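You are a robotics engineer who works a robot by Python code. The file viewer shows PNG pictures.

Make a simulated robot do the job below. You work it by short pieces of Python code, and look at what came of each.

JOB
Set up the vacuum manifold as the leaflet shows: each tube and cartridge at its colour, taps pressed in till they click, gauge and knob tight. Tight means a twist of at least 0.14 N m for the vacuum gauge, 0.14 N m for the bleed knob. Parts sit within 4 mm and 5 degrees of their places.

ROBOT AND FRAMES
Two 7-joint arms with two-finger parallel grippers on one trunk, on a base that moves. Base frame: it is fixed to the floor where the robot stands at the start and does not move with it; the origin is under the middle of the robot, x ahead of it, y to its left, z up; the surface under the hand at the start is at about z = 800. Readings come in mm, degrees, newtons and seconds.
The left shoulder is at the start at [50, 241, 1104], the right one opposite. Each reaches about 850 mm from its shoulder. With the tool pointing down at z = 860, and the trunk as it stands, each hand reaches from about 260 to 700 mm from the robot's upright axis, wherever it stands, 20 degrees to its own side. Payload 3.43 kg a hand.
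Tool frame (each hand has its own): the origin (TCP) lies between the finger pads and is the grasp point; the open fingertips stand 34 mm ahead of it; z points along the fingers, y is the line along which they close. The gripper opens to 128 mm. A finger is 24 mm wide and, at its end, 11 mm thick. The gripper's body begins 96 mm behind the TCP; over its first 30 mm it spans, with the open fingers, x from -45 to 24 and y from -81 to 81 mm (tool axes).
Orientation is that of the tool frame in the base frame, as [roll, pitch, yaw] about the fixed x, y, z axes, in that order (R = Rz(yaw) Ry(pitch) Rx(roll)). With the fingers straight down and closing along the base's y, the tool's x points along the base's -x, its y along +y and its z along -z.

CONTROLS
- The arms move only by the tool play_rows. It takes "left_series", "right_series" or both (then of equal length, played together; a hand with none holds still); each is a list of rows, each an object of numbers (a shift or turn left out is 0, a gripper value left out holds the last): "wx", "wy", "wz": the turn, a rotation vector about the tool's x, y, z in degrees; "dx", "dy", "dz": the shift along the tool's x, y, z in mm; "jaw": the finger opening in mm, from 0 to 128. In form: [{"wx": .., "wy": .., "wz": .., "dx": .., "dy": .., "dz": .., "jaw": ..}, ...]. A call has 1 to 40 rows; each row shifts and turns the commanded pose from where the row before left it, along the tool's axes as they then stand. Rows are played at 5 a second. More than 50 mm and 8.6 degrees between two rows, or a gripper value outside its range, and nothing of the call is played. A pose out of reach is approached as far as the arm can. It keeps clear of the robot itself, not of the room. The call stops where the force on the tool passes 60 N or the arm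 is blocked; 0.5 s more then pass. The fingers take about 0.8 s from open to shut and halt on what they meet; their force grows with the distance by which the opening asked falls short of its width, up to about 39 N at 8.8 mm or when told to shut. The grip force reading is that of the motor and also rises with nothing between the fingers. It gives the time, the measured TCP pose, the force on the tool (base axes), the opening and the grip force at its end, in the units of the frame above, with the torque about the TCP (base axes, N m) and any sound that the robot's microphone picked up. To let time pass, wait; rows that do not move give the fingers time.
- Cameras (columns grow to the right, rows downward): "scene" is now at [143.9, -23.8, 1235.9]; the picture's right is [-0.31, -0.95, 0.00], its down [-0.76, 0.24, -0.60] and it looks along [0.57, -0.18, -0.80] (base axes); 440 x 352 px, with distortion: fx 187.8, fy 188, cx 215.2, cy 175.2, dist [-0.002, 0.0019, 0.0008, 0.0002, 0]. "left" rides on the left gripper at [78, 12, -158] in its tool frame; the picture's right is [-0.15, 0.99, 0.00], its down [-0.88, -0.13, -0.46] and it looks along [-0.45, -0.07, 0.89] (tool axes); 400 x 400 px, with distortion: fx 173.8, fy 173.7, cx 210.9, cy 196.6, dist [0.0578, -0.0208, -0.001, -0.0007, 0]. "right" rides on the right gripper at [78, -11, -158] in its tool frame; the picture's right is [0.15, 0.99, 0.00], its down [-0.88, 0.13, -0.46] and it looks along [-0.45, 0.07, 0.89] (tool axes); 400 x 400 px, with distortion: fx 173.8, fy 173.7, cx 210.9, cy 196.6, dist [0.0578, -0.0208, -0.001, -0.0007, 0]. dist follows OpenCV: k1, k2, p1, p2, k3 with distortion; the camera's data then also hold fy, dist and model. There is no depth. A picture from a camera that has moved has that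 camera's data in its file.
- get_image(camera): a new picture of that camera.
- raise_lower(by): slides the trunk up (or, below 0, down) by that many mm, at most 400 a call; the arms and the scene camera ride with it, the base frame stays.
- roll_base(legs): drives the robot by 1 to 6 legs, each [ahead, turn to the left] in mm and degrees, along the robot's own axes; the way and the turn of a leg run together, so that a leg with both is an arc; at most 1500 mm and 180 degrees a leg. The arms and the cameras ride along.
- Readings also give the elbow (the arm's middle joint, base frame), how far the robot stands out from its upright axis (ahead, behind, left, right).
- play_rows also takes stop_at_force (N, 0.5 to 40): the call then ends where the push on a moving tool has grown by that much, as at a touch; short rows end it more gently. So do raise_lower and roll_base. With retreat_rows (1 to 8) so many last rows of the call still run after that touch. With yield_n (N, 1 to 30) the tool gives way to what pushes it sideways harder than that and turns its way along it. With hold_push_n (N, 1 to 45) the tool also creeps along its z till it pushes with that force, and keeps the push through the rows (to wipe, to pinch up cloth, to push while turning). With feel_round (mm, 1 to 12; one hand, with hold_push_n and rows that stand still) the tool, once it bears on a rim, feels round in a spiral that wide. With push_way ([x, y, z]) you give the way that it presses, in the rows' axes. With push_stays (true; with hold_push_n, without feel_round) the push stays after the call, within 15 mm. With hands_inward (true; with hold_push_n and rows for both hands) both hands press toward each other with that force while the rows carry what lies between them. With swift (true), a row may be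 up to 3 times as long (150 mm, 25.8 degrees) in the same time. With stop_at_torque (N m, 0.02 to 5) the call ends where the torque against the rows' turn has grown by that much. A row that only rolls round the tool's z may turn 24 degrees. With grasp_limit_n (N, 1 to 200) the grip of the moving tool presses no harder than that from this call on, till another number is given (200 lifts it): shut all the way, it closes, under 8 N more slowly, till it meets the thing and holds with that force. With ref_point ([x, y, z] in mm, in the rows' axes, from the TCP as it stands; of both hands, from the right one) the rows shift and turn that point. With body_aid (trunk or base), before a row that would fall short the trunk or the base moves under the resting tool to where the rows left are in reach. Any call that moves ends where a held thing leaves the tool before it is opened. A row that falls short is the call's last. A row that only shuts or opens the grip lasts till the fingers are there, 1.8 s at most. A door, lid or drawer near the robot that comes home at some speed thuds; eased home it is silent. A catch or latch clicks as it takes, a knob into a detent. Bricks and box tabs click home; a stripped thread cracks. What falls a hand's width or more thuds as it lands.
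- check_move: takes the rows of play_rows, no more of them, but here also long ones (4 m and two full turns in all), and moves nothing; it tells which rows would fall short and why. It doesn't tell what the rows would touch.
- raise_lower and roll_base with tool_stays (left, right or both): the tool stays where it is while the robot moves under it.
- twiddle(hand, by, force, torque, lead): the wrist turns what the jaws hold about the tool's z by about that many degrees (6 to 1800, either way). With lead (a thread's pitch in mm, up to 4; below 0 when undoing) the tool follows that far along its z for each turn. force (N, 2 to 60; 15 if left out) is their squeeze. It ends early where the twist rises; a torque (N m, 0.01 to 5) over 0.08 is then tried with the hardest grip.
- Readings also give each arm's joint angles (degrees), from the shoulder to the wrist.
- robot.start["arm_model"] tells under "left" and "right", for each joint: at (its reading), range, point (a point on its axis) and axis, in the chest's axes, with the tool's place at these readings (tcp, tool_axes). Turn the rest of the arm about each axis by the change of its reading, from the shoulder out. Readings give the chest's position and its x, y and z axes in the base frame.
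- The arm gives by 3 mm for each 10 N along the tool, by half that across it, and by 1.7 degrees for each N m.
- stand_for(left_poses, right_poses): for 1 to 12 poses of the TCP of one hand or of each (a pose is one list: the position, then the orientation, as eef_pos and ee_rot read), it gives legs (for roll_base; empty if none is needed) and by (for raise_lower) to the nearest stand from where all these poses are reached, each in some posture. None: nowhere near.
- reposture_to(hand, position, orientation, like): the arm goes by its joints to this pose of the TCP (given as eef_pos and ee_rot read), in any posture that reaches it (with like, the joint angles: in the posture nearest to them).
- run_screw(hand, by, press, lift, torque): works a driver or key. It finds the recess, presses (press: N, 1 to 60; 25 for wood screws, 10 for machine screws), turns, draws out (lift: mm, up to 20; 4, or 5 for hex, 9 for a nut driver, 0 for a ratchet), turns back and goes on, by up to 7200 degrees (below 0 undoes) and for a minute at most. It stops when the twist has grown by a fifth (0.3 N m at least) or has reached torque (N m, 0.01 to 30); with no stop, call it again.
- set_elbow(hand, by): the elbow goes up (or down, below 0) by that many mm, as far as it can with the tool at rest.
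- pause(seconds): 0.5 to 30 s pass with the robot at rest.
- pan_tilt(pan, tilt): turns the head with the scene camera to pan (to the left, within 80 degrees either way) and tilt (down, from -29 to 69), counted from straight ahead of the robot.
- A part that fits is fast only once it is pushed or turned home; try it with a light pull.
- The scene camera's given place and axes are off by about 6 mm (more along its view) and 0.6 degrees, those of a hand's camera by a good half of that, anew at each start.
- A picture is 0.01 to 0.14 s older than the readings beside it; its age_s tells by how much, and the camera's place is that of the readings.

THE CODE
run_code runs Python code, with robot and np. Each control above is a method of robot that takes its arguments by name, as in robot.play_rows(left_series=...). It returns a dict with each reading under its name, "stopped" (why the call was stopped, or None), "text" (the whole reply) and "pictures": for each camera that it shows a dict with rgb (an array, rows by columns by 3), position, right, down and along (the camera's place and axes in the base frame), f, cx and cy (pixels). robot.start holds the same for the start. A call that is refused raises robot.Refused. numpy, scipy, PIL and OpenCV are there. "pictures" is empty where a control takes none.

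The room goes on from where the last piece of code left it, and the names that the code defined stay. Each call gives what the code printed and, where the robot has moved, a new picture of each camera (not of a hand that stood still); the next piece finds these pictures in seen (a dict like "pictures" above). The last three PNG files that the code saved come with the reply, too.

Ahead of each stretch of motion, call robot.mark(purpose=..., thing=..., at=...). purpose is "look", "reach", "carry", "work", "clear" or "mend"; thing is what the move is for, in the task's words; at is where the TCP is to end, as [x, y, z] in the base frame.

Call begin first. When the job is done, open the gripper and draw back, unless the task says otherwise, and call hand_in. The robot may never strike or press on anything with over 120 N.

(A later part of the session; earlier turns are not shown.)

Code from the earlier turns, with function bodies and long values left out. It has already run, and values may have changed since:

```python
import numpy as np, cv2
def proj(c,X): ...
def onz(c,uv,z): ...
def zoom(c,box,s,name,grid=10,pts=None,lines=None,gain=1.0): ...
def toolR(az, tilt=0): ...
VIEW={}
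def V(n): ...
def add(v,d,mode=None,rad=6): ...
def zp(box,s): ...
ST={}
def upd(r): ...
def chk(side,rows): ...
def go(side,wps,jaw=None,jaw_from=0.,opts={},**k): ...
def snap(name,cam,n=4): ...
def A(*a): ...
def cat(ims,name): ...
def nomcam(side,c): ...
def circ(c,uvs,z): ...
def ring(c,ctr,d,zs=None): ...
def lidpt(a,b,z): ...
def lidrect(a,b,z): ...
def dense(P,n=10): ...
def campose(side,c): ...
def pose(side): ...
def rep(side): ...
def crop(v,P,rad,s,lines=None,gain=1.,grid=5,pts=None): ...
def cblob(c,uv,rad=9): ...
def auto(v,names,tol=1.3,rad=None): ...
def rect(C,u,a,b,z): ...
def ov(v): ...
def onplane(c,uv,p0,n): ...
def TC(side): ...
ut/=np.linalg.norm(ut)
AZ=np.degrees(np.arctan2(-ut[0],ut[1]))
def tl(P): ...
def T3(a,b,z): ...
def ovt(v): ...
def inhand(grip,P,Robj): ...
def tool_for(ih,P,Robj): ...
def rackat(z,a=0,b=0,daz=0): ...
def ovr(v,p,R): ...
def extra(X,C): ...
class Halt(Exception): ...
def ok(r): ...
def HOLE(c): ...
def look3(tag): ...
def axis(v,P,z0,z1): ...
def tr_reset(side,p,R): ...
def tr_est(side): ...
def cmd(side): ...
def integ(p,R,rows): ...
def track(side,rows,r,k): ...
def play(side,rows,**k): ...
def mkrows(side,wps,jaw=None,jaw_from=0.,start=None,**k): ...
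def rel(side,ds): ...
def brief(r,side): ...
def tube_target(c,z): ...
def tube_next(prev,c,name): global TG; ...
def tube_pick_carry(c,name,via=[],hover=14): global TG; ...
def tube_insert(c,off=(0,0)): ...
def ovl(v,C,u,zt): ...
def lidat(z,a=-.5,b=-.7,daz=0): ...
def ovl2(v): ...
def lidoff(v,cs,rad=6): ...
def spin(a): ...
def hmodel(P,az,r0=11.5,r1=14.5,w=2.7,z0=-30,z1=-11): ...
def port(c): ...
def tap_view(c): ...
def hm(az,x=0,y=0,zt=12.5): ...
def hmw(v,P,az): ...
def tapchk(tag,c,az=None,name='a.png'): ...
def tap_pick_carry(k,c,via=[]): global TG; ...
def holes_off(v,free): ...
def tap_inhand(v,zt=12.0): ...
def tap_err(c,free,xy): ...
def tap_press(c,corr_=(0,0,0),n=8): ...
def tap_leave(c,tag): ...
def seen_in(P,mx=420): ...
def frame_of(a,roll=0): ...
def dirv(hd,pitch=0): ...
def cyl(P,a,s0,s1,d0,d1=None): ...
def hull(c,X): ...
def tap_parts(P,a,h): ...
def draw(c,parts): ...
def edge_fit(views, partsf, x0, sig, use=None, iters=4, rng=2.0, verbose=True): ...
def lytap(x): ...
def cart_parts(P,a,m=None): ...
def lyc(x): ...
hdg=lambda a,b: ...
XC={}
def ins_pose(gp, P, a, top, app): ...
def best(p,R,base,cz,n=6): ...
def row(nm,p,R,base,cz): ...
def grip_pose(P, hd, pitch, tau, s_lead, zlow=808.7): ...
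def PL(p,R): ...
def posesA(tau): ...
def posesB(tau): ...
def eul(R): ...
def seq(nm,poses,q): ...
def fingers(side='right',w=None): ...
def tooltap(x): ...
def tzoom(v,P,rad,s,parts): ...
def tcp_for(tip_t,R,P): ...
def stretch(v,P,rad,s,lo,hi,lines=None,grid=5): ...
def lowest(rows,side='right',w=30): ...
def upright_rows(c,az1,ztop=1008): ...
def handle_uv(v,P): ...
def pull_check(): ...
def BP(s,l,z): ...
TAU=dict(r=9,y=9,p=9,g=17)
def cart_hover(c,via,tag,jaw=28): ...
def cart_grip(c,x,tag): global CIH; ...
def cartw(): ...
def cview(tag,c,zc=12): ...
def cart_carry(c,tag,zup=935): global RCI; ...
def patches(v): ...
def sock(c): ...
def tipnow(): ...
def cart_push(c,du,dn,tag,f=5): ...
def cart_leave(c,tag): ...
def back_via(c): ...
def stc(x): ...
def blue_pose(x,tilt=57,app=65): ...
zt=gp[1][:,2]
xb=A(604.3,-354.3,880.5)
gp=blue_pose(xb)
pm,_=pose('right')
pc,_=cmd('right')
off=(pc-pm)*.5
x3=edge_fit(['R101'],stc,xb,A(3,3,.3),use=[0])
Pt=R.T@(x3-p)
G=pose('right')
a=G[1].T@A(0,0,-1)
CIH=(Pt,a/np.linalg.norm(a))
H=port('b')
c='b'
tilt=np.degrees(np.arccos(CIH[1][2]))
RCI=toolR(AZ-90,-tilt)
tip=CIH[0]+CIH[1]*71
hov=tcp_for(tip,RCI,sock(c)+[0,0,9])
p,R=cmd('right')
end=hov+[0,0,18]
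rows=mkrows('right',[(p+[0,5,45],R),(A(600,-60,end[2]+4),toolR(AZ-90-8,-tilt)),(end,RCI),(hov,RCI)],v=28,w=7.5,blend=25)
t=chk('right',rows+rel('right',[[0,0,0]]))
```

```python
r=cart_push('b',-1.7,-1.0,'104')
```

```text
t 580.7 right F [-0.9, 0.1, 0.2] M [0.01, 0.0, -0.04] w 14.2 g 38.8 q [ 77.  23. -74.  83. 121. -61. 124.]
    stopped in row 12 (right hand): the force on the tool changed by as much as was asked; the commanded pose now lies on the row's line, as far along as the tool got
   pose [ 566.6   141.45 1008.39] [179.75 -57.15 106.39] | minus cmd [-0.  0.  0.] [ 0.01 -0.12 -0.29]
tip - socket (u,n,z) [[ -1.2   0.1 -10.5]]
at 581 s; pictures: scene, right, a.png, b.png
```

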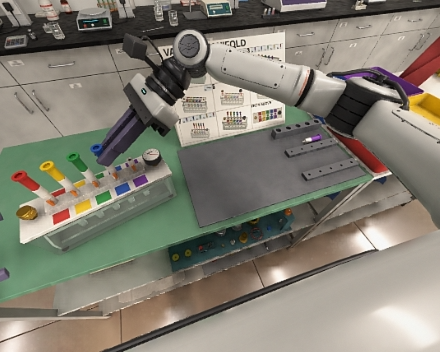

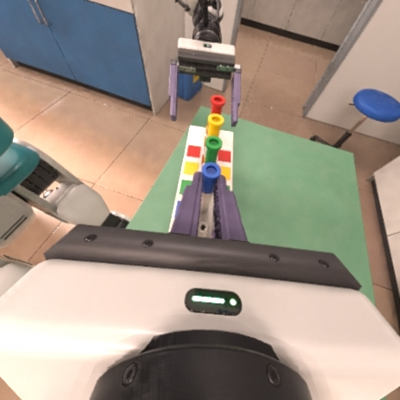

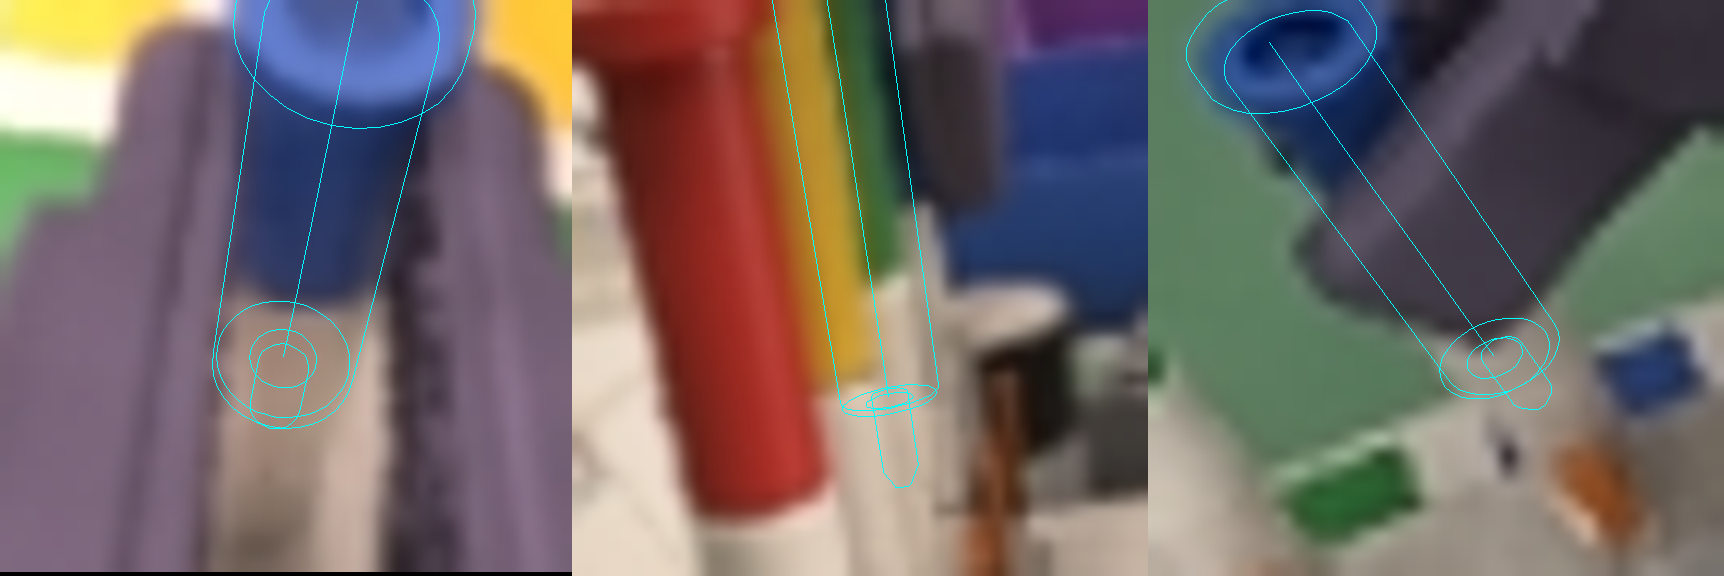

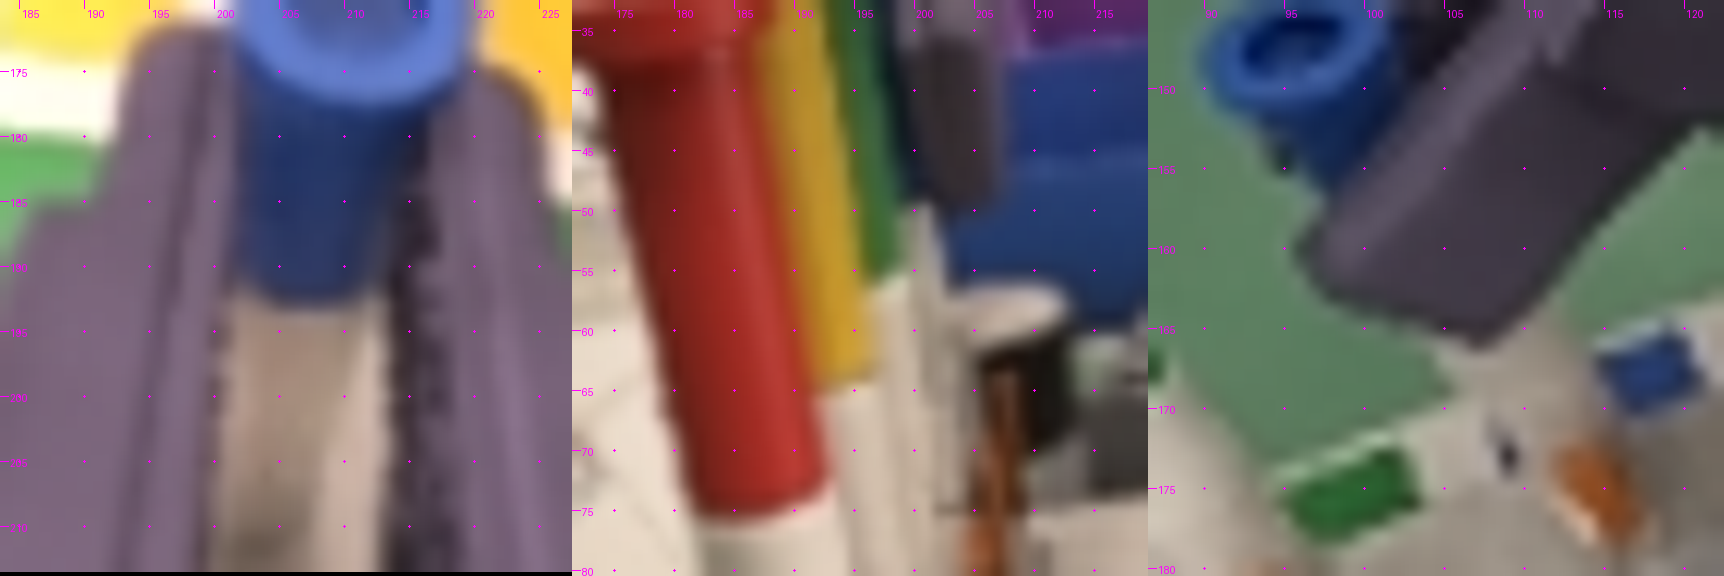

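```python
x=XC['p']; ims=[]
for v in ('R75','R84','R21'):
    L=[proj(V(v),np.linspace(A(xx+(-0.051)*30,-440,819.6),A(xx+.051*40,-510,819.6),10)) for xx in (621,625,629)]
    ims.append(crop(v,A(*x[:3])+dirv(x[3])*28+[-8,0,0],36,8,lines=L+draw(V(v),lyc(x)),grid=0))
cat(ims,'a.png')
cat([crop(v,A(*x[:3])+dirv(x[3])*28+[-8,0,0],36,8) for v in ('R75','R84','R21')],'b.png')
```

```text
at 581 s; pictures: a.png, b.png
```

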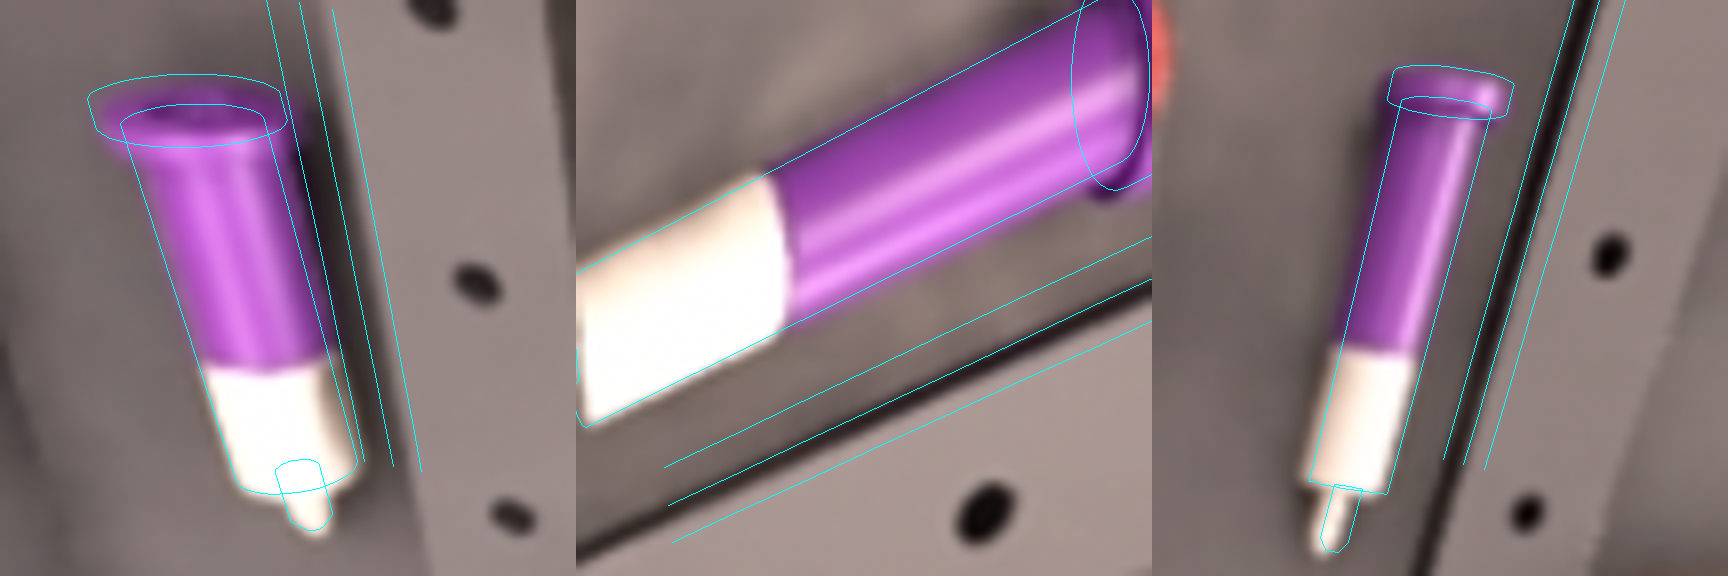

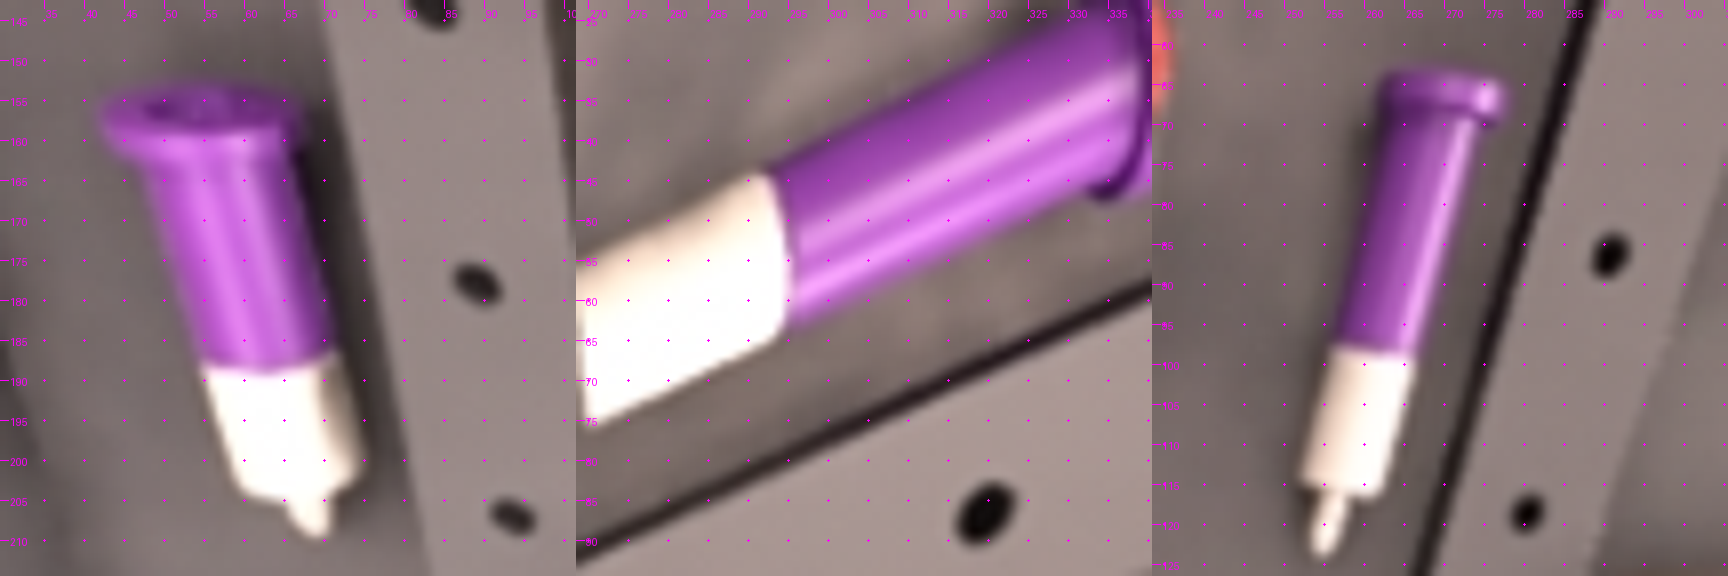

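```python
cart_leave('b','105')
x=XC['p']; gp=grip_pose(x[:3],x[3],x[4],TAU['p'],35,808.6); zt=gp[1][:,2]; yt=gp[1][:,1]
robot.mark(purpose='reach',thing='purple cartridge',at=gp[0].round().tolist())
a0=AZ-90; f=lambda s,t:toolR(a0+(x[3]-a0)*s,t); g=gp[0]-yt*2.4
rows=mkrows('right',[((595,-40,1040),f(.12,-40)),((605,-250,1000),f(.6,-5)),(g-zt*90,gp[1]),(g-zt*24,gp[1])],jaw=22,jaw_from=.2,v=40,w=8,blend=40)
t=chk('right',rows+[dict(dz=25)]); print(len(rows),t)
if 'every row' in t:
    ok(play('right',rows)); look3('106'); v='R106'
    x2=edge_fit([v],lyc,x,A(3,3,.2,4,.2),use=[0,2]); print('was',x.round(1))
    L=[proj(V(v),np.linspace(A(xx-.051*30,-440,819.6),A(xx+.051*60,-530,819.6),10)) for xx in (623,)]
    cat([crop(v,A(*x[:3])+dirv(x[3])*18,40,8,lines=L_,grid=0) for L_ in (None,draw(V(v),lyc(x2))+L)],'a.png')
```

```text
t 582.7 right F [-0.4, 0.3, 0.5] M [0.02, 0.0, 0.01] w 28.2 g 0.1 q [ 78.  26. -72.  83. 123. -65. 124.]
   pose [ 573.27  113.61 1026.47] [179.93 -57.09 106.26] | minus cmd [-0.7  -0.22 -0.18] [-0.08 -0.03 -0.24]
27 every row is in reach
t 588.6 right F [0.5, -0.1, 0.9] M [-0.01, -0.02, 0.01] w 22.2 g 0.0 q [  81.   56.  -84.   43.   96.  -87. -105.]
   pose [ 646.78 -476.63  867.43] [179.94   8.87 -86.63] | minus cmd [ 0.05  1.   -0.11] [-0.15  0.06 -0.22]
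[ 645.11 -491.67  816.93   92.21   -2.73] n 9 rms 0.21
was [ 645.2 -492.3  816.9   93.6   -2.7]
at 589 s; pictures: scene, right, b.png, a.png
```

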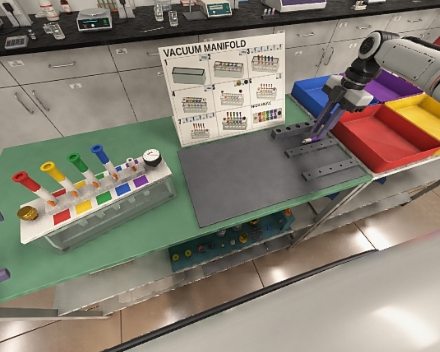

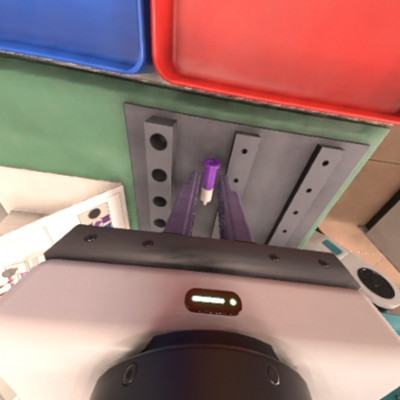

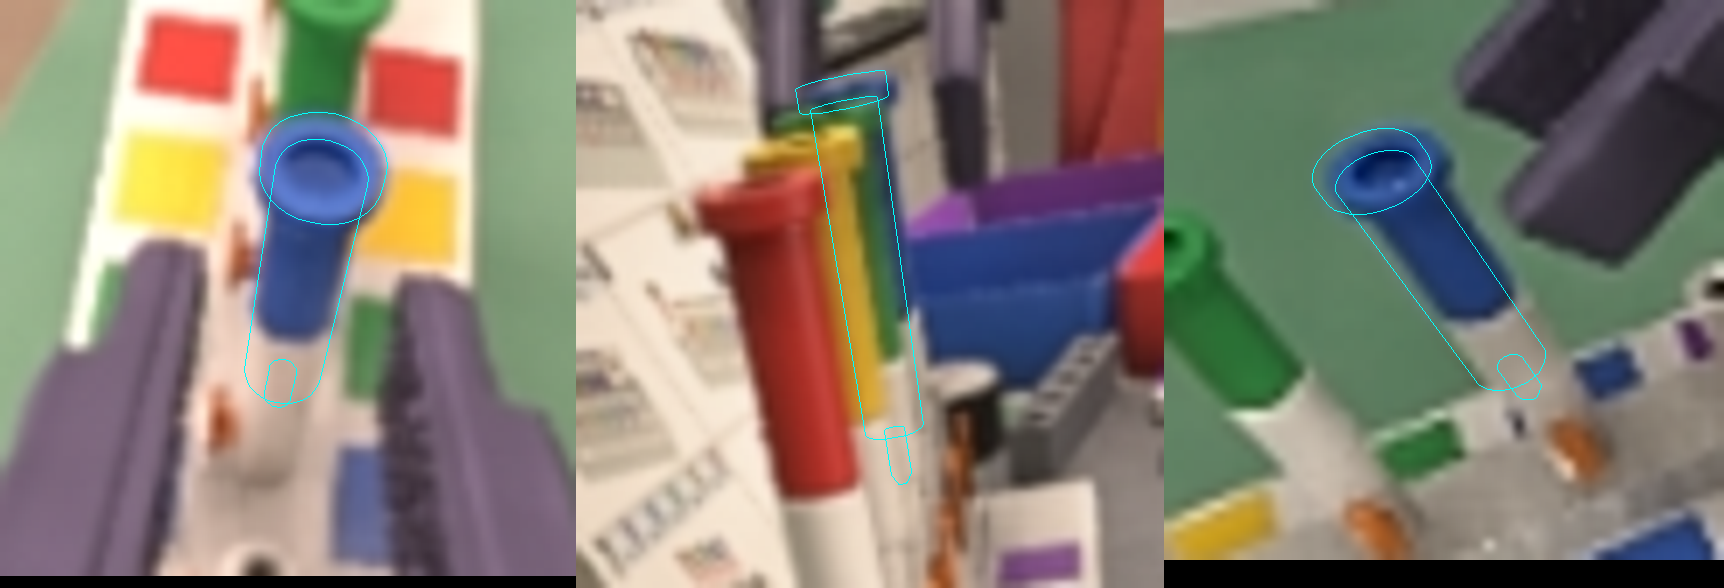

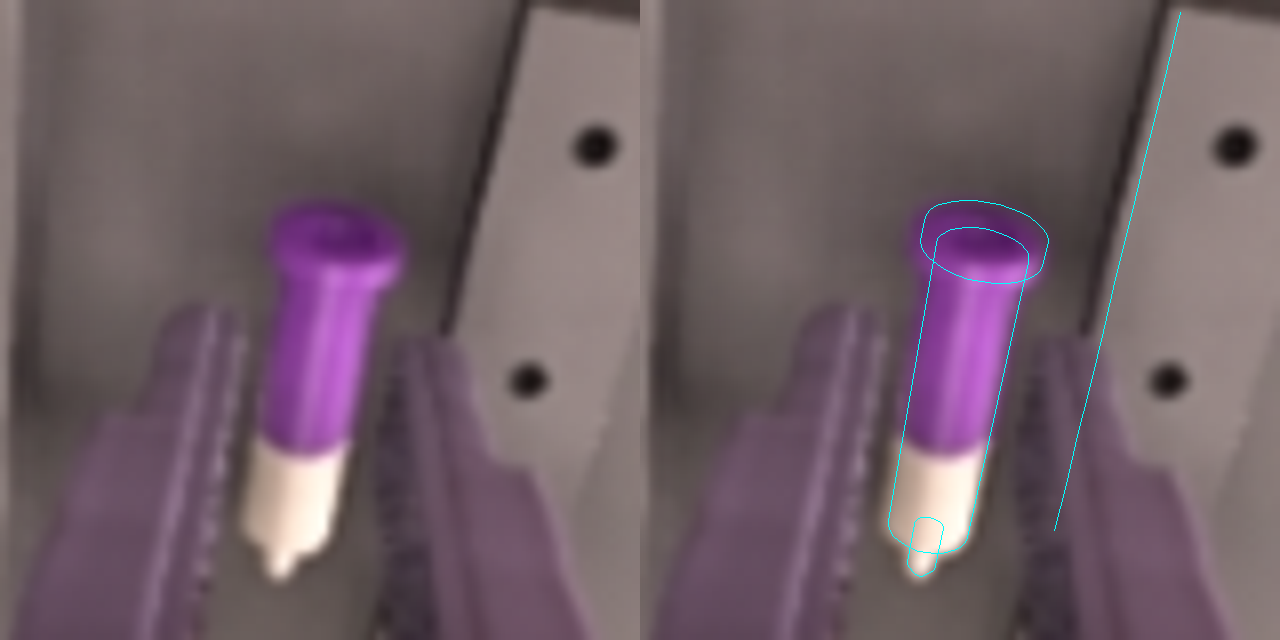

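```python
c=V('R106'); u,w=proj(c,A(*x[:3])+dirv(x[3])*18)[0]; u=int(u);w=int(w); Z=zp((u-40,w-40),8); p,R=pose('right')
for X,Y in ((531,8),(508,100),(485,200),(455,330)): print('edge',(R.T@(onz(c,Z(X,Y),819.6)-p)).round(1))
for X,Y,zz in ((337,243,817),(305,445,815),(278,575,813.7)): print('axis',(R.T@(onz(c,Z(X,Y),zz)-p)).round(1),onz(c,Z(X,Y),zz).round(1))
```

```text
edge [59.1 22.3 39.2]
edge [46.4 22.1 41.2]
edge [31.3 22.1 43.5]
edge [ 9.4 22.1 47. ]
axis [20.3  1.4 47.9] [ 646.1 -489.4  817. ]
axis [-18.    1.7  55.9] [ 643.5 -450.4  815. ]
axis [-47.8   0.8  61.8] [ 642.6 -420.1  813.7]
at 589 s; pictures: none, as the robot has not moved
```

```python
r=play('right',[dict(dy=-1.2,dz=4),dict(dz=5),dict(dz=4),dict(dz=3),dict(dz=3),dict(dz=3),dict(dz=1.6)],stop_at_force=3); look3('107')
p,R=pose('right'); print('lowest corner',(p+R@A(12,0,34))[2])
xx=A(646.0,-489.5,817,93,-2.7)
cat([crop('R107',A(*xx[:3])+dirv(x[3])*22,40,8,lines=L_,grid=0) for L_ in (None,draw(V('R107'),lyc(xx)+fingers()))],'a.png')
```

```text
t 590.2 right F [1.1, 0.2, -1.3] M [0.0, -0.05, -0.01] w 22.1 g 0.1 q [  79.   55.  -84.   43.   96.  -86. -105.]
    stopped in row 6 (right hand): the force on the tool changed by as much as was asked; the commanded pose now lies on the row's line, as far along as the tool got
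   pose [ 646.91 -475.13  854.84] [-179.93    8.83  -86.55] | minus cmd [0. 0. 0.] [-0.18 -0.06 -0.15]
lowest corner 819.3982510759712
at 590 s; pictures: scene, right, a.png
```

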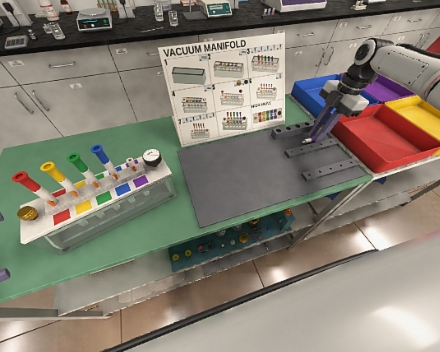

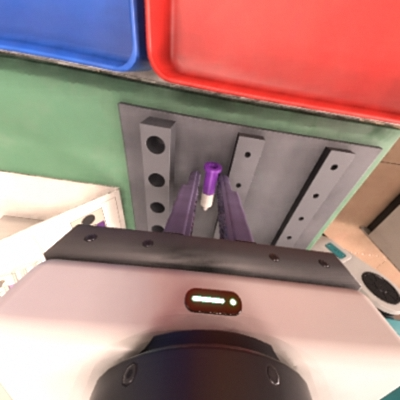

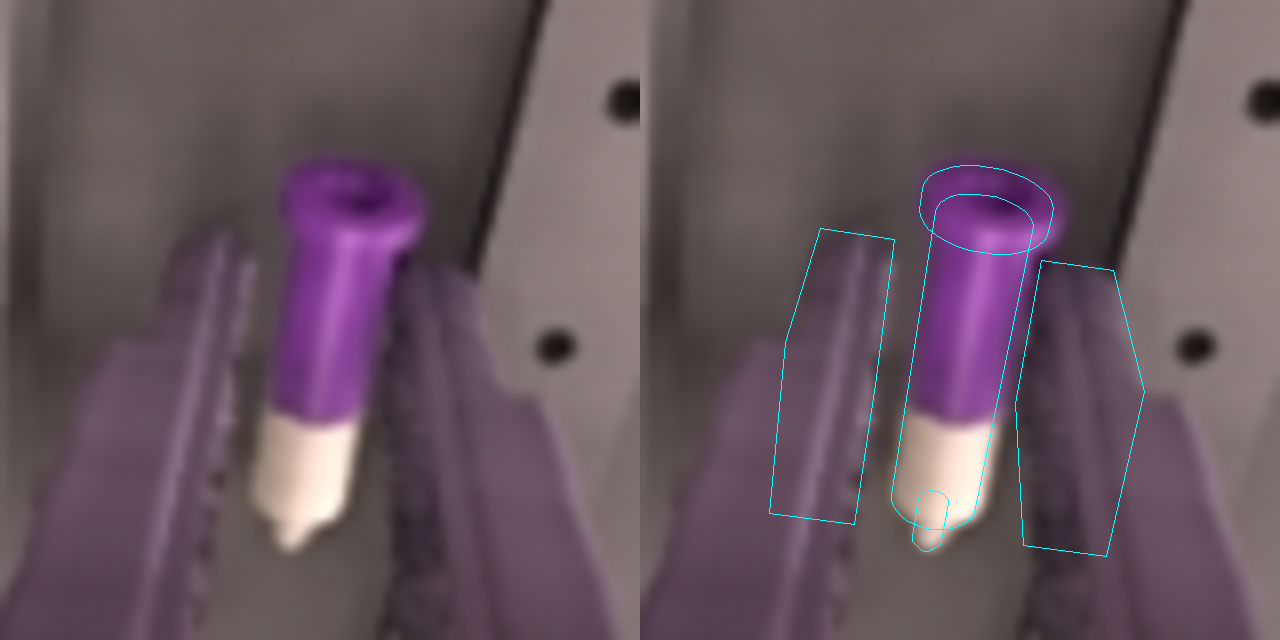

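```python
c=V('R107'); u,w=proj(c,A(*xx[:3])+dirv(x[3])*22)[0]; u=int(u);w=int(w); Z=zp((u-40,w-40),8); p,R=pose('right')
for X,Y in ((549,5),(524,100),(499,200),(480,272)): print('edge',(R.T@(onz(c,Z(X,Y),819.6)-p)).round(1))
for X,Y,zz in ((353,205,817),(316,415,815),(289,548,813.7)): print('axis',(R.T@(onz(c,Z(X,Y),zz)-p)).round(1),onz(c,Z(X,Y),zz).round(1))
zoom(VIEW['R107'][1],(205,155,245,195),22,'a.png',gain=1.8,grid=5,lines=draw(c,fingers()))
```

```text
edge [52.2 23.7 27.5]
edge [39.  23.4 29.6]
edge [23.9 23.3 31.9]
edge [12.1 23.  33.8]
axis [19.   2.7 35.3] [ 645.1 -488.6  817. ]
axis [-19.9   2.6  43.4] [ 642.8 -449.   815. ]
axis [-49.8   2.   49.4] [ 641.6 -418.6  813.7]
at 590 s; pictures: a.png
```

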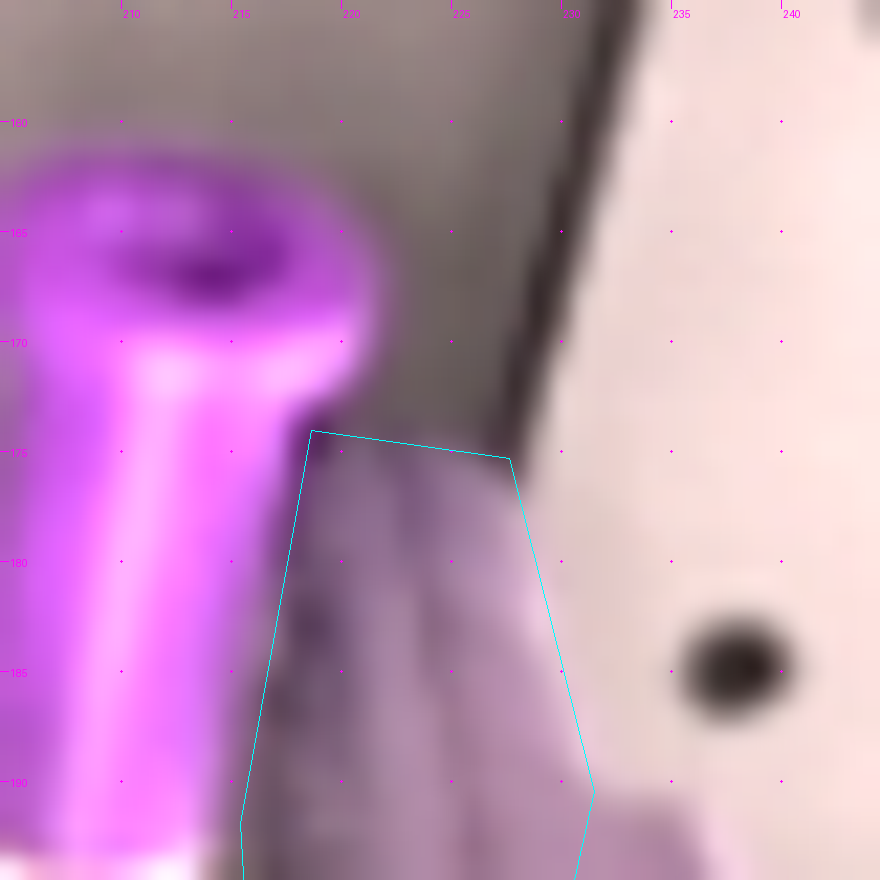

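```python
r=play('right',[dict(dy=-1.3,dz=-.5,dx=-.5),dict(dz=2.5),dict(dz=3),dict(dz=3),dict(dz=2.6)],stop_at_force=3); look3('108')
p,R=pose('right'); print('lowest corner',(p+R@A(12,0,34))[2])
cat([crop('R108',A(*xx[:3])+dirv(x[3])*22,40,8,lines=L_,grid=0) for L_ in (None,draw(V('R108'),lyc(xx)+fingers()))],'a.png')
```

```text
t 591.5 right F [0.8, -0.9, 1.8] M [0.0, 0.0, -0.02] w 22.2 g 0.6 q [  78.   55.  -83.   42.   96.  -85. -105.]
   pose [ 647.56 -472.16  843.1 ] [-179.98    8.92  -86.43] | minus cmd [-0.26  0.36 -0.68] [-0.11  0.01 -0.02]
lowest corner 807.6461237814219
at 592 s; pictures: scene, right, a.png
```

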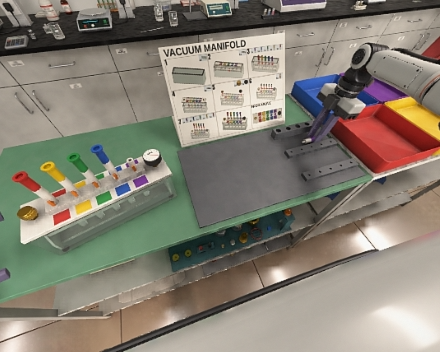

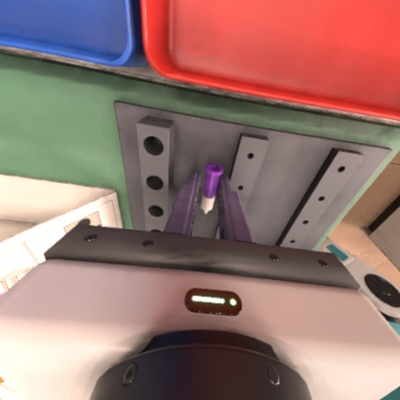

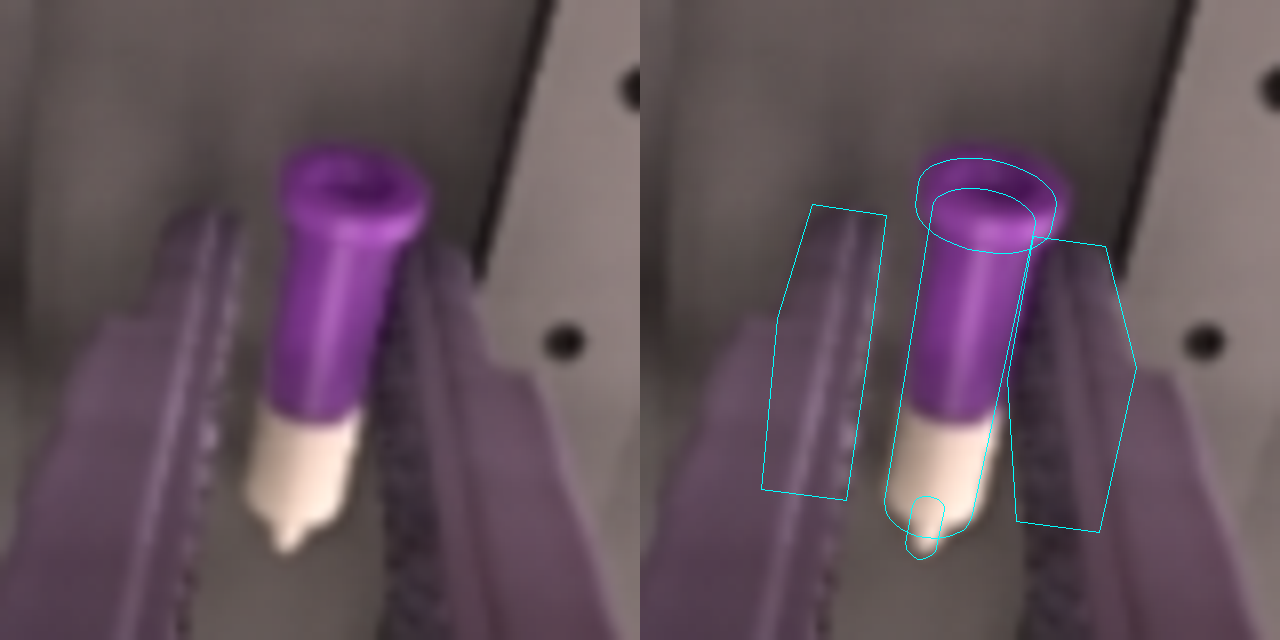

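```python
ok(play('right',[dict(dz=-.6,jaw=18),dict(jaw=0)])); snap('R109g','right'); G=pose('right'); Gc=cmd('right')
if not 12<ST['right_width']<16.5: raise Halt('width')
XC['p']=A(645.5,-489.6,817,93.5,-2.7); x=XC['p']
p=(G[0]+Gc[0])/2; R=G[1]; a=R.T@dirv(x[3],x[4]); P=R.T@(x[:3]-p); a[1]=0; P[1]=0; CIH=(P,a/np.linalg.norm(a)); print(CIH)
H=port('p'); robot.mark(purpose='carry',thing='purple cartridge',at=(A(H[0],H[1],1005)-28*ut).round().tolist())
ok(play('right',rel('right',[[0,0,3],[0,0,6],[0,0,9]]))); look3('109')
cat([tzoom(v,CIH[0]+CIH[1]*35,36,8,cart_parts(*CIH)) for v in('R109g','R109')]+[tzoom('R109',CIH[0]+CIH[1]*35,36,8,None)],'a.png')
```

```text
t 592.7 right F [0.5, 0.3, 0.1] M [0.03, -0.01, -0.03] w 13.4 g 39.0 q [  78.   55.  -83.   42.   96.  -85. -105.]
   pose [ 647.54 -472.07  843.03] [179.98   8.88 -86.42] | minus cmd [-0.19  0.37 -0.89] [-0.17  0.05  0.01]
(array([21.06,  0.  , 23.51]), array([-0.98,  0.  ,  0.2 ]))
t 593.8 right F [0.2, -0.7, -0.1] M [-0.02, 0.06, -0.03] w 13.4 g 38.8 q [  79.   56.  -83.   44.   96.  -87. -104.]
   pose [ 647.71 -472.78  862.67] [179.91   8.89 -86.63] | minus cmd [-0.02 -0.26  0.57] [-0.14  0.08 -0.18]
at 594 s; pictures: scene, right, a.png
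```

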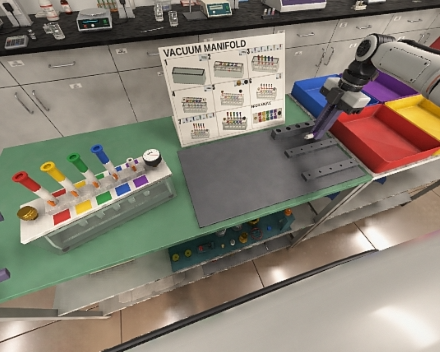

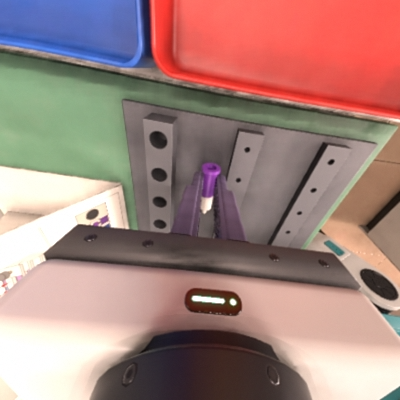

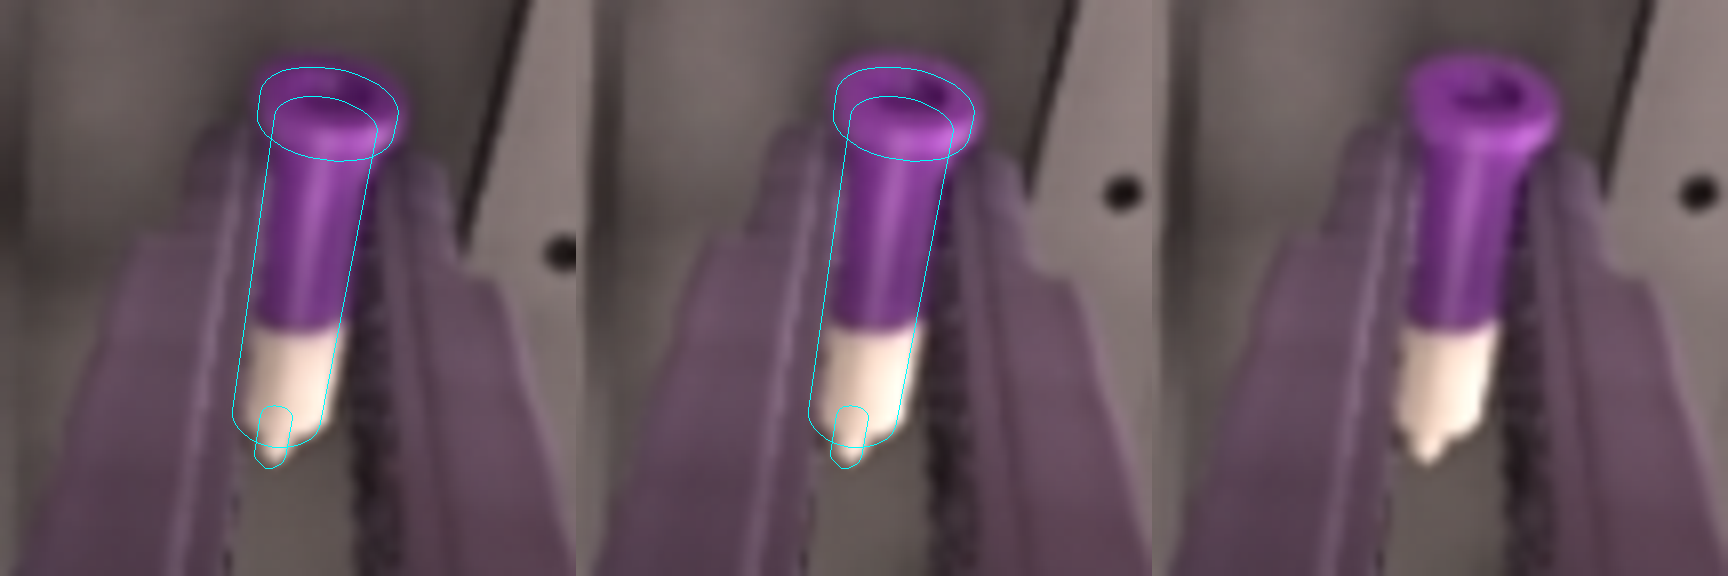

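```python
CIH=(CIH[0]+A(1.1,.3,0),CIH[1])
cart_carry('p','110')
```

```text
35 [ 579.6   98.1 1023.5] every row is in reach
t 601.0 right F [-0.4, 0.4, -0.4] M [0.01, 0.02, 0.01] w 13.4 g 38.8 q [ 66.  29. -67.  79. 142. -62. 102.]
   pose [ 579.88   97.83 1023.07] [179.05 -78.57 107.43] | minus cmd [ 0.31 -0.25 -0.3 ] [ 0.2  -0.13  0.01]
tip - socket (u,n,z) [[-0.2  0.4  8.6]]
at 601 s; pictures: scene, right, a.png, b.png
```

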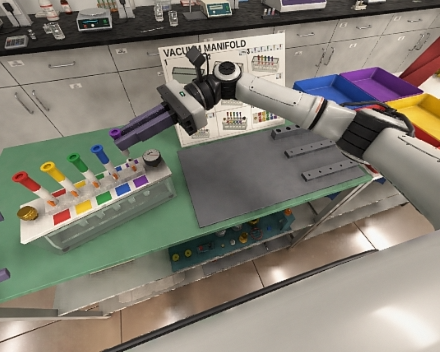

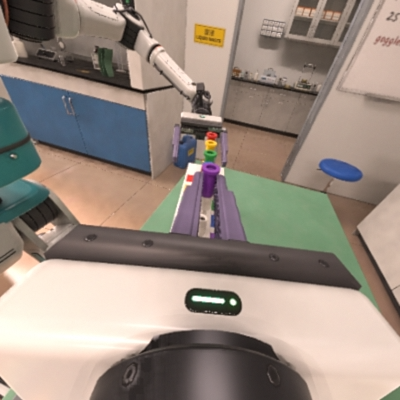

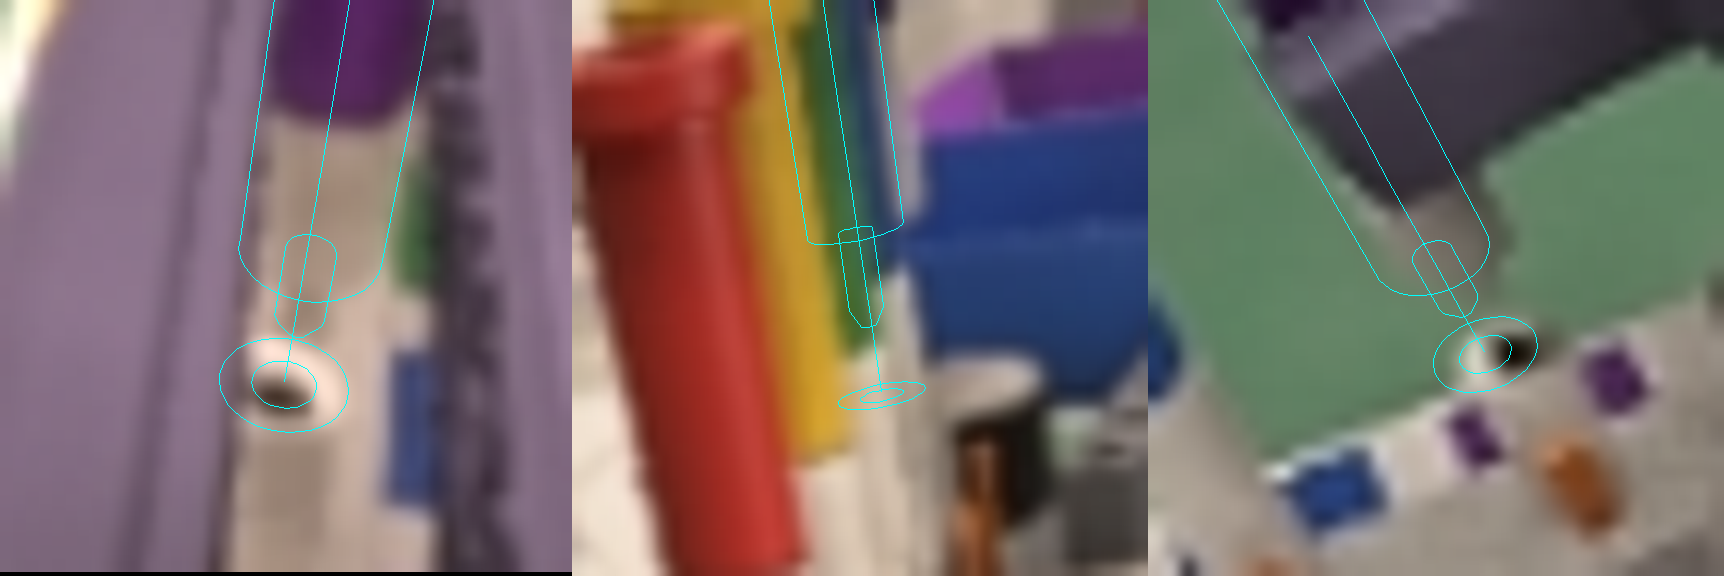

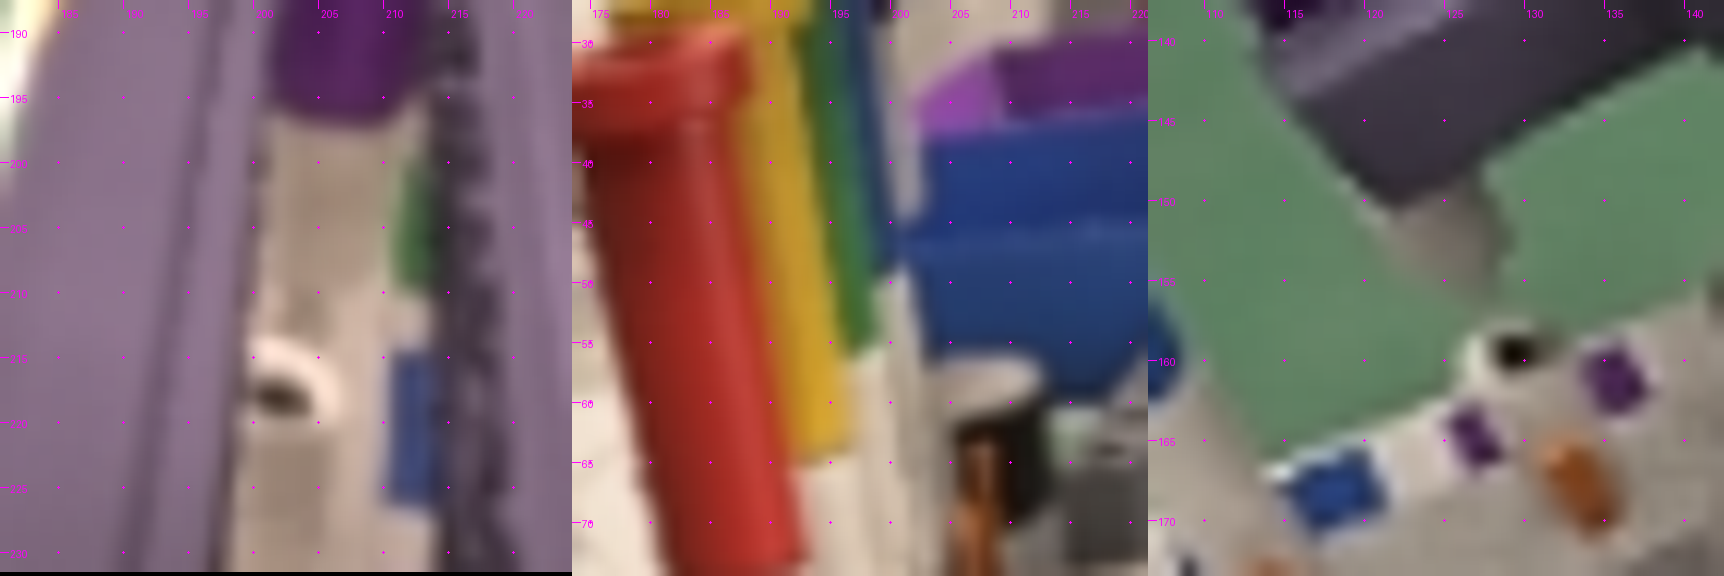

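```python
r=cart_push('p',-.5,-1.1,'111')
```

```text
t 603.8 right F [0.6, 0.9, 0.6] M [0.04, 0.02, 0.01] w 13.4 g 38.9 q [ 64.  29. -67.  78. 141. -63. 100.]
    stopped in row 11 (right hand): the force on the tool changed by as much as was asked; the commanded pose now lies on the row's line, as far along as the tool got
   pose [ 579.84   96.9  1004.01] [-179.86  -78.52  106.44] | minus cmd [0. 0. 0.] [0.08 0.05 0.08]
tip - socket (u,n,z) [[ -1.2  -0.2 -10.5]]
at 604 s; pictures: scene, right, a.png, b.png
```

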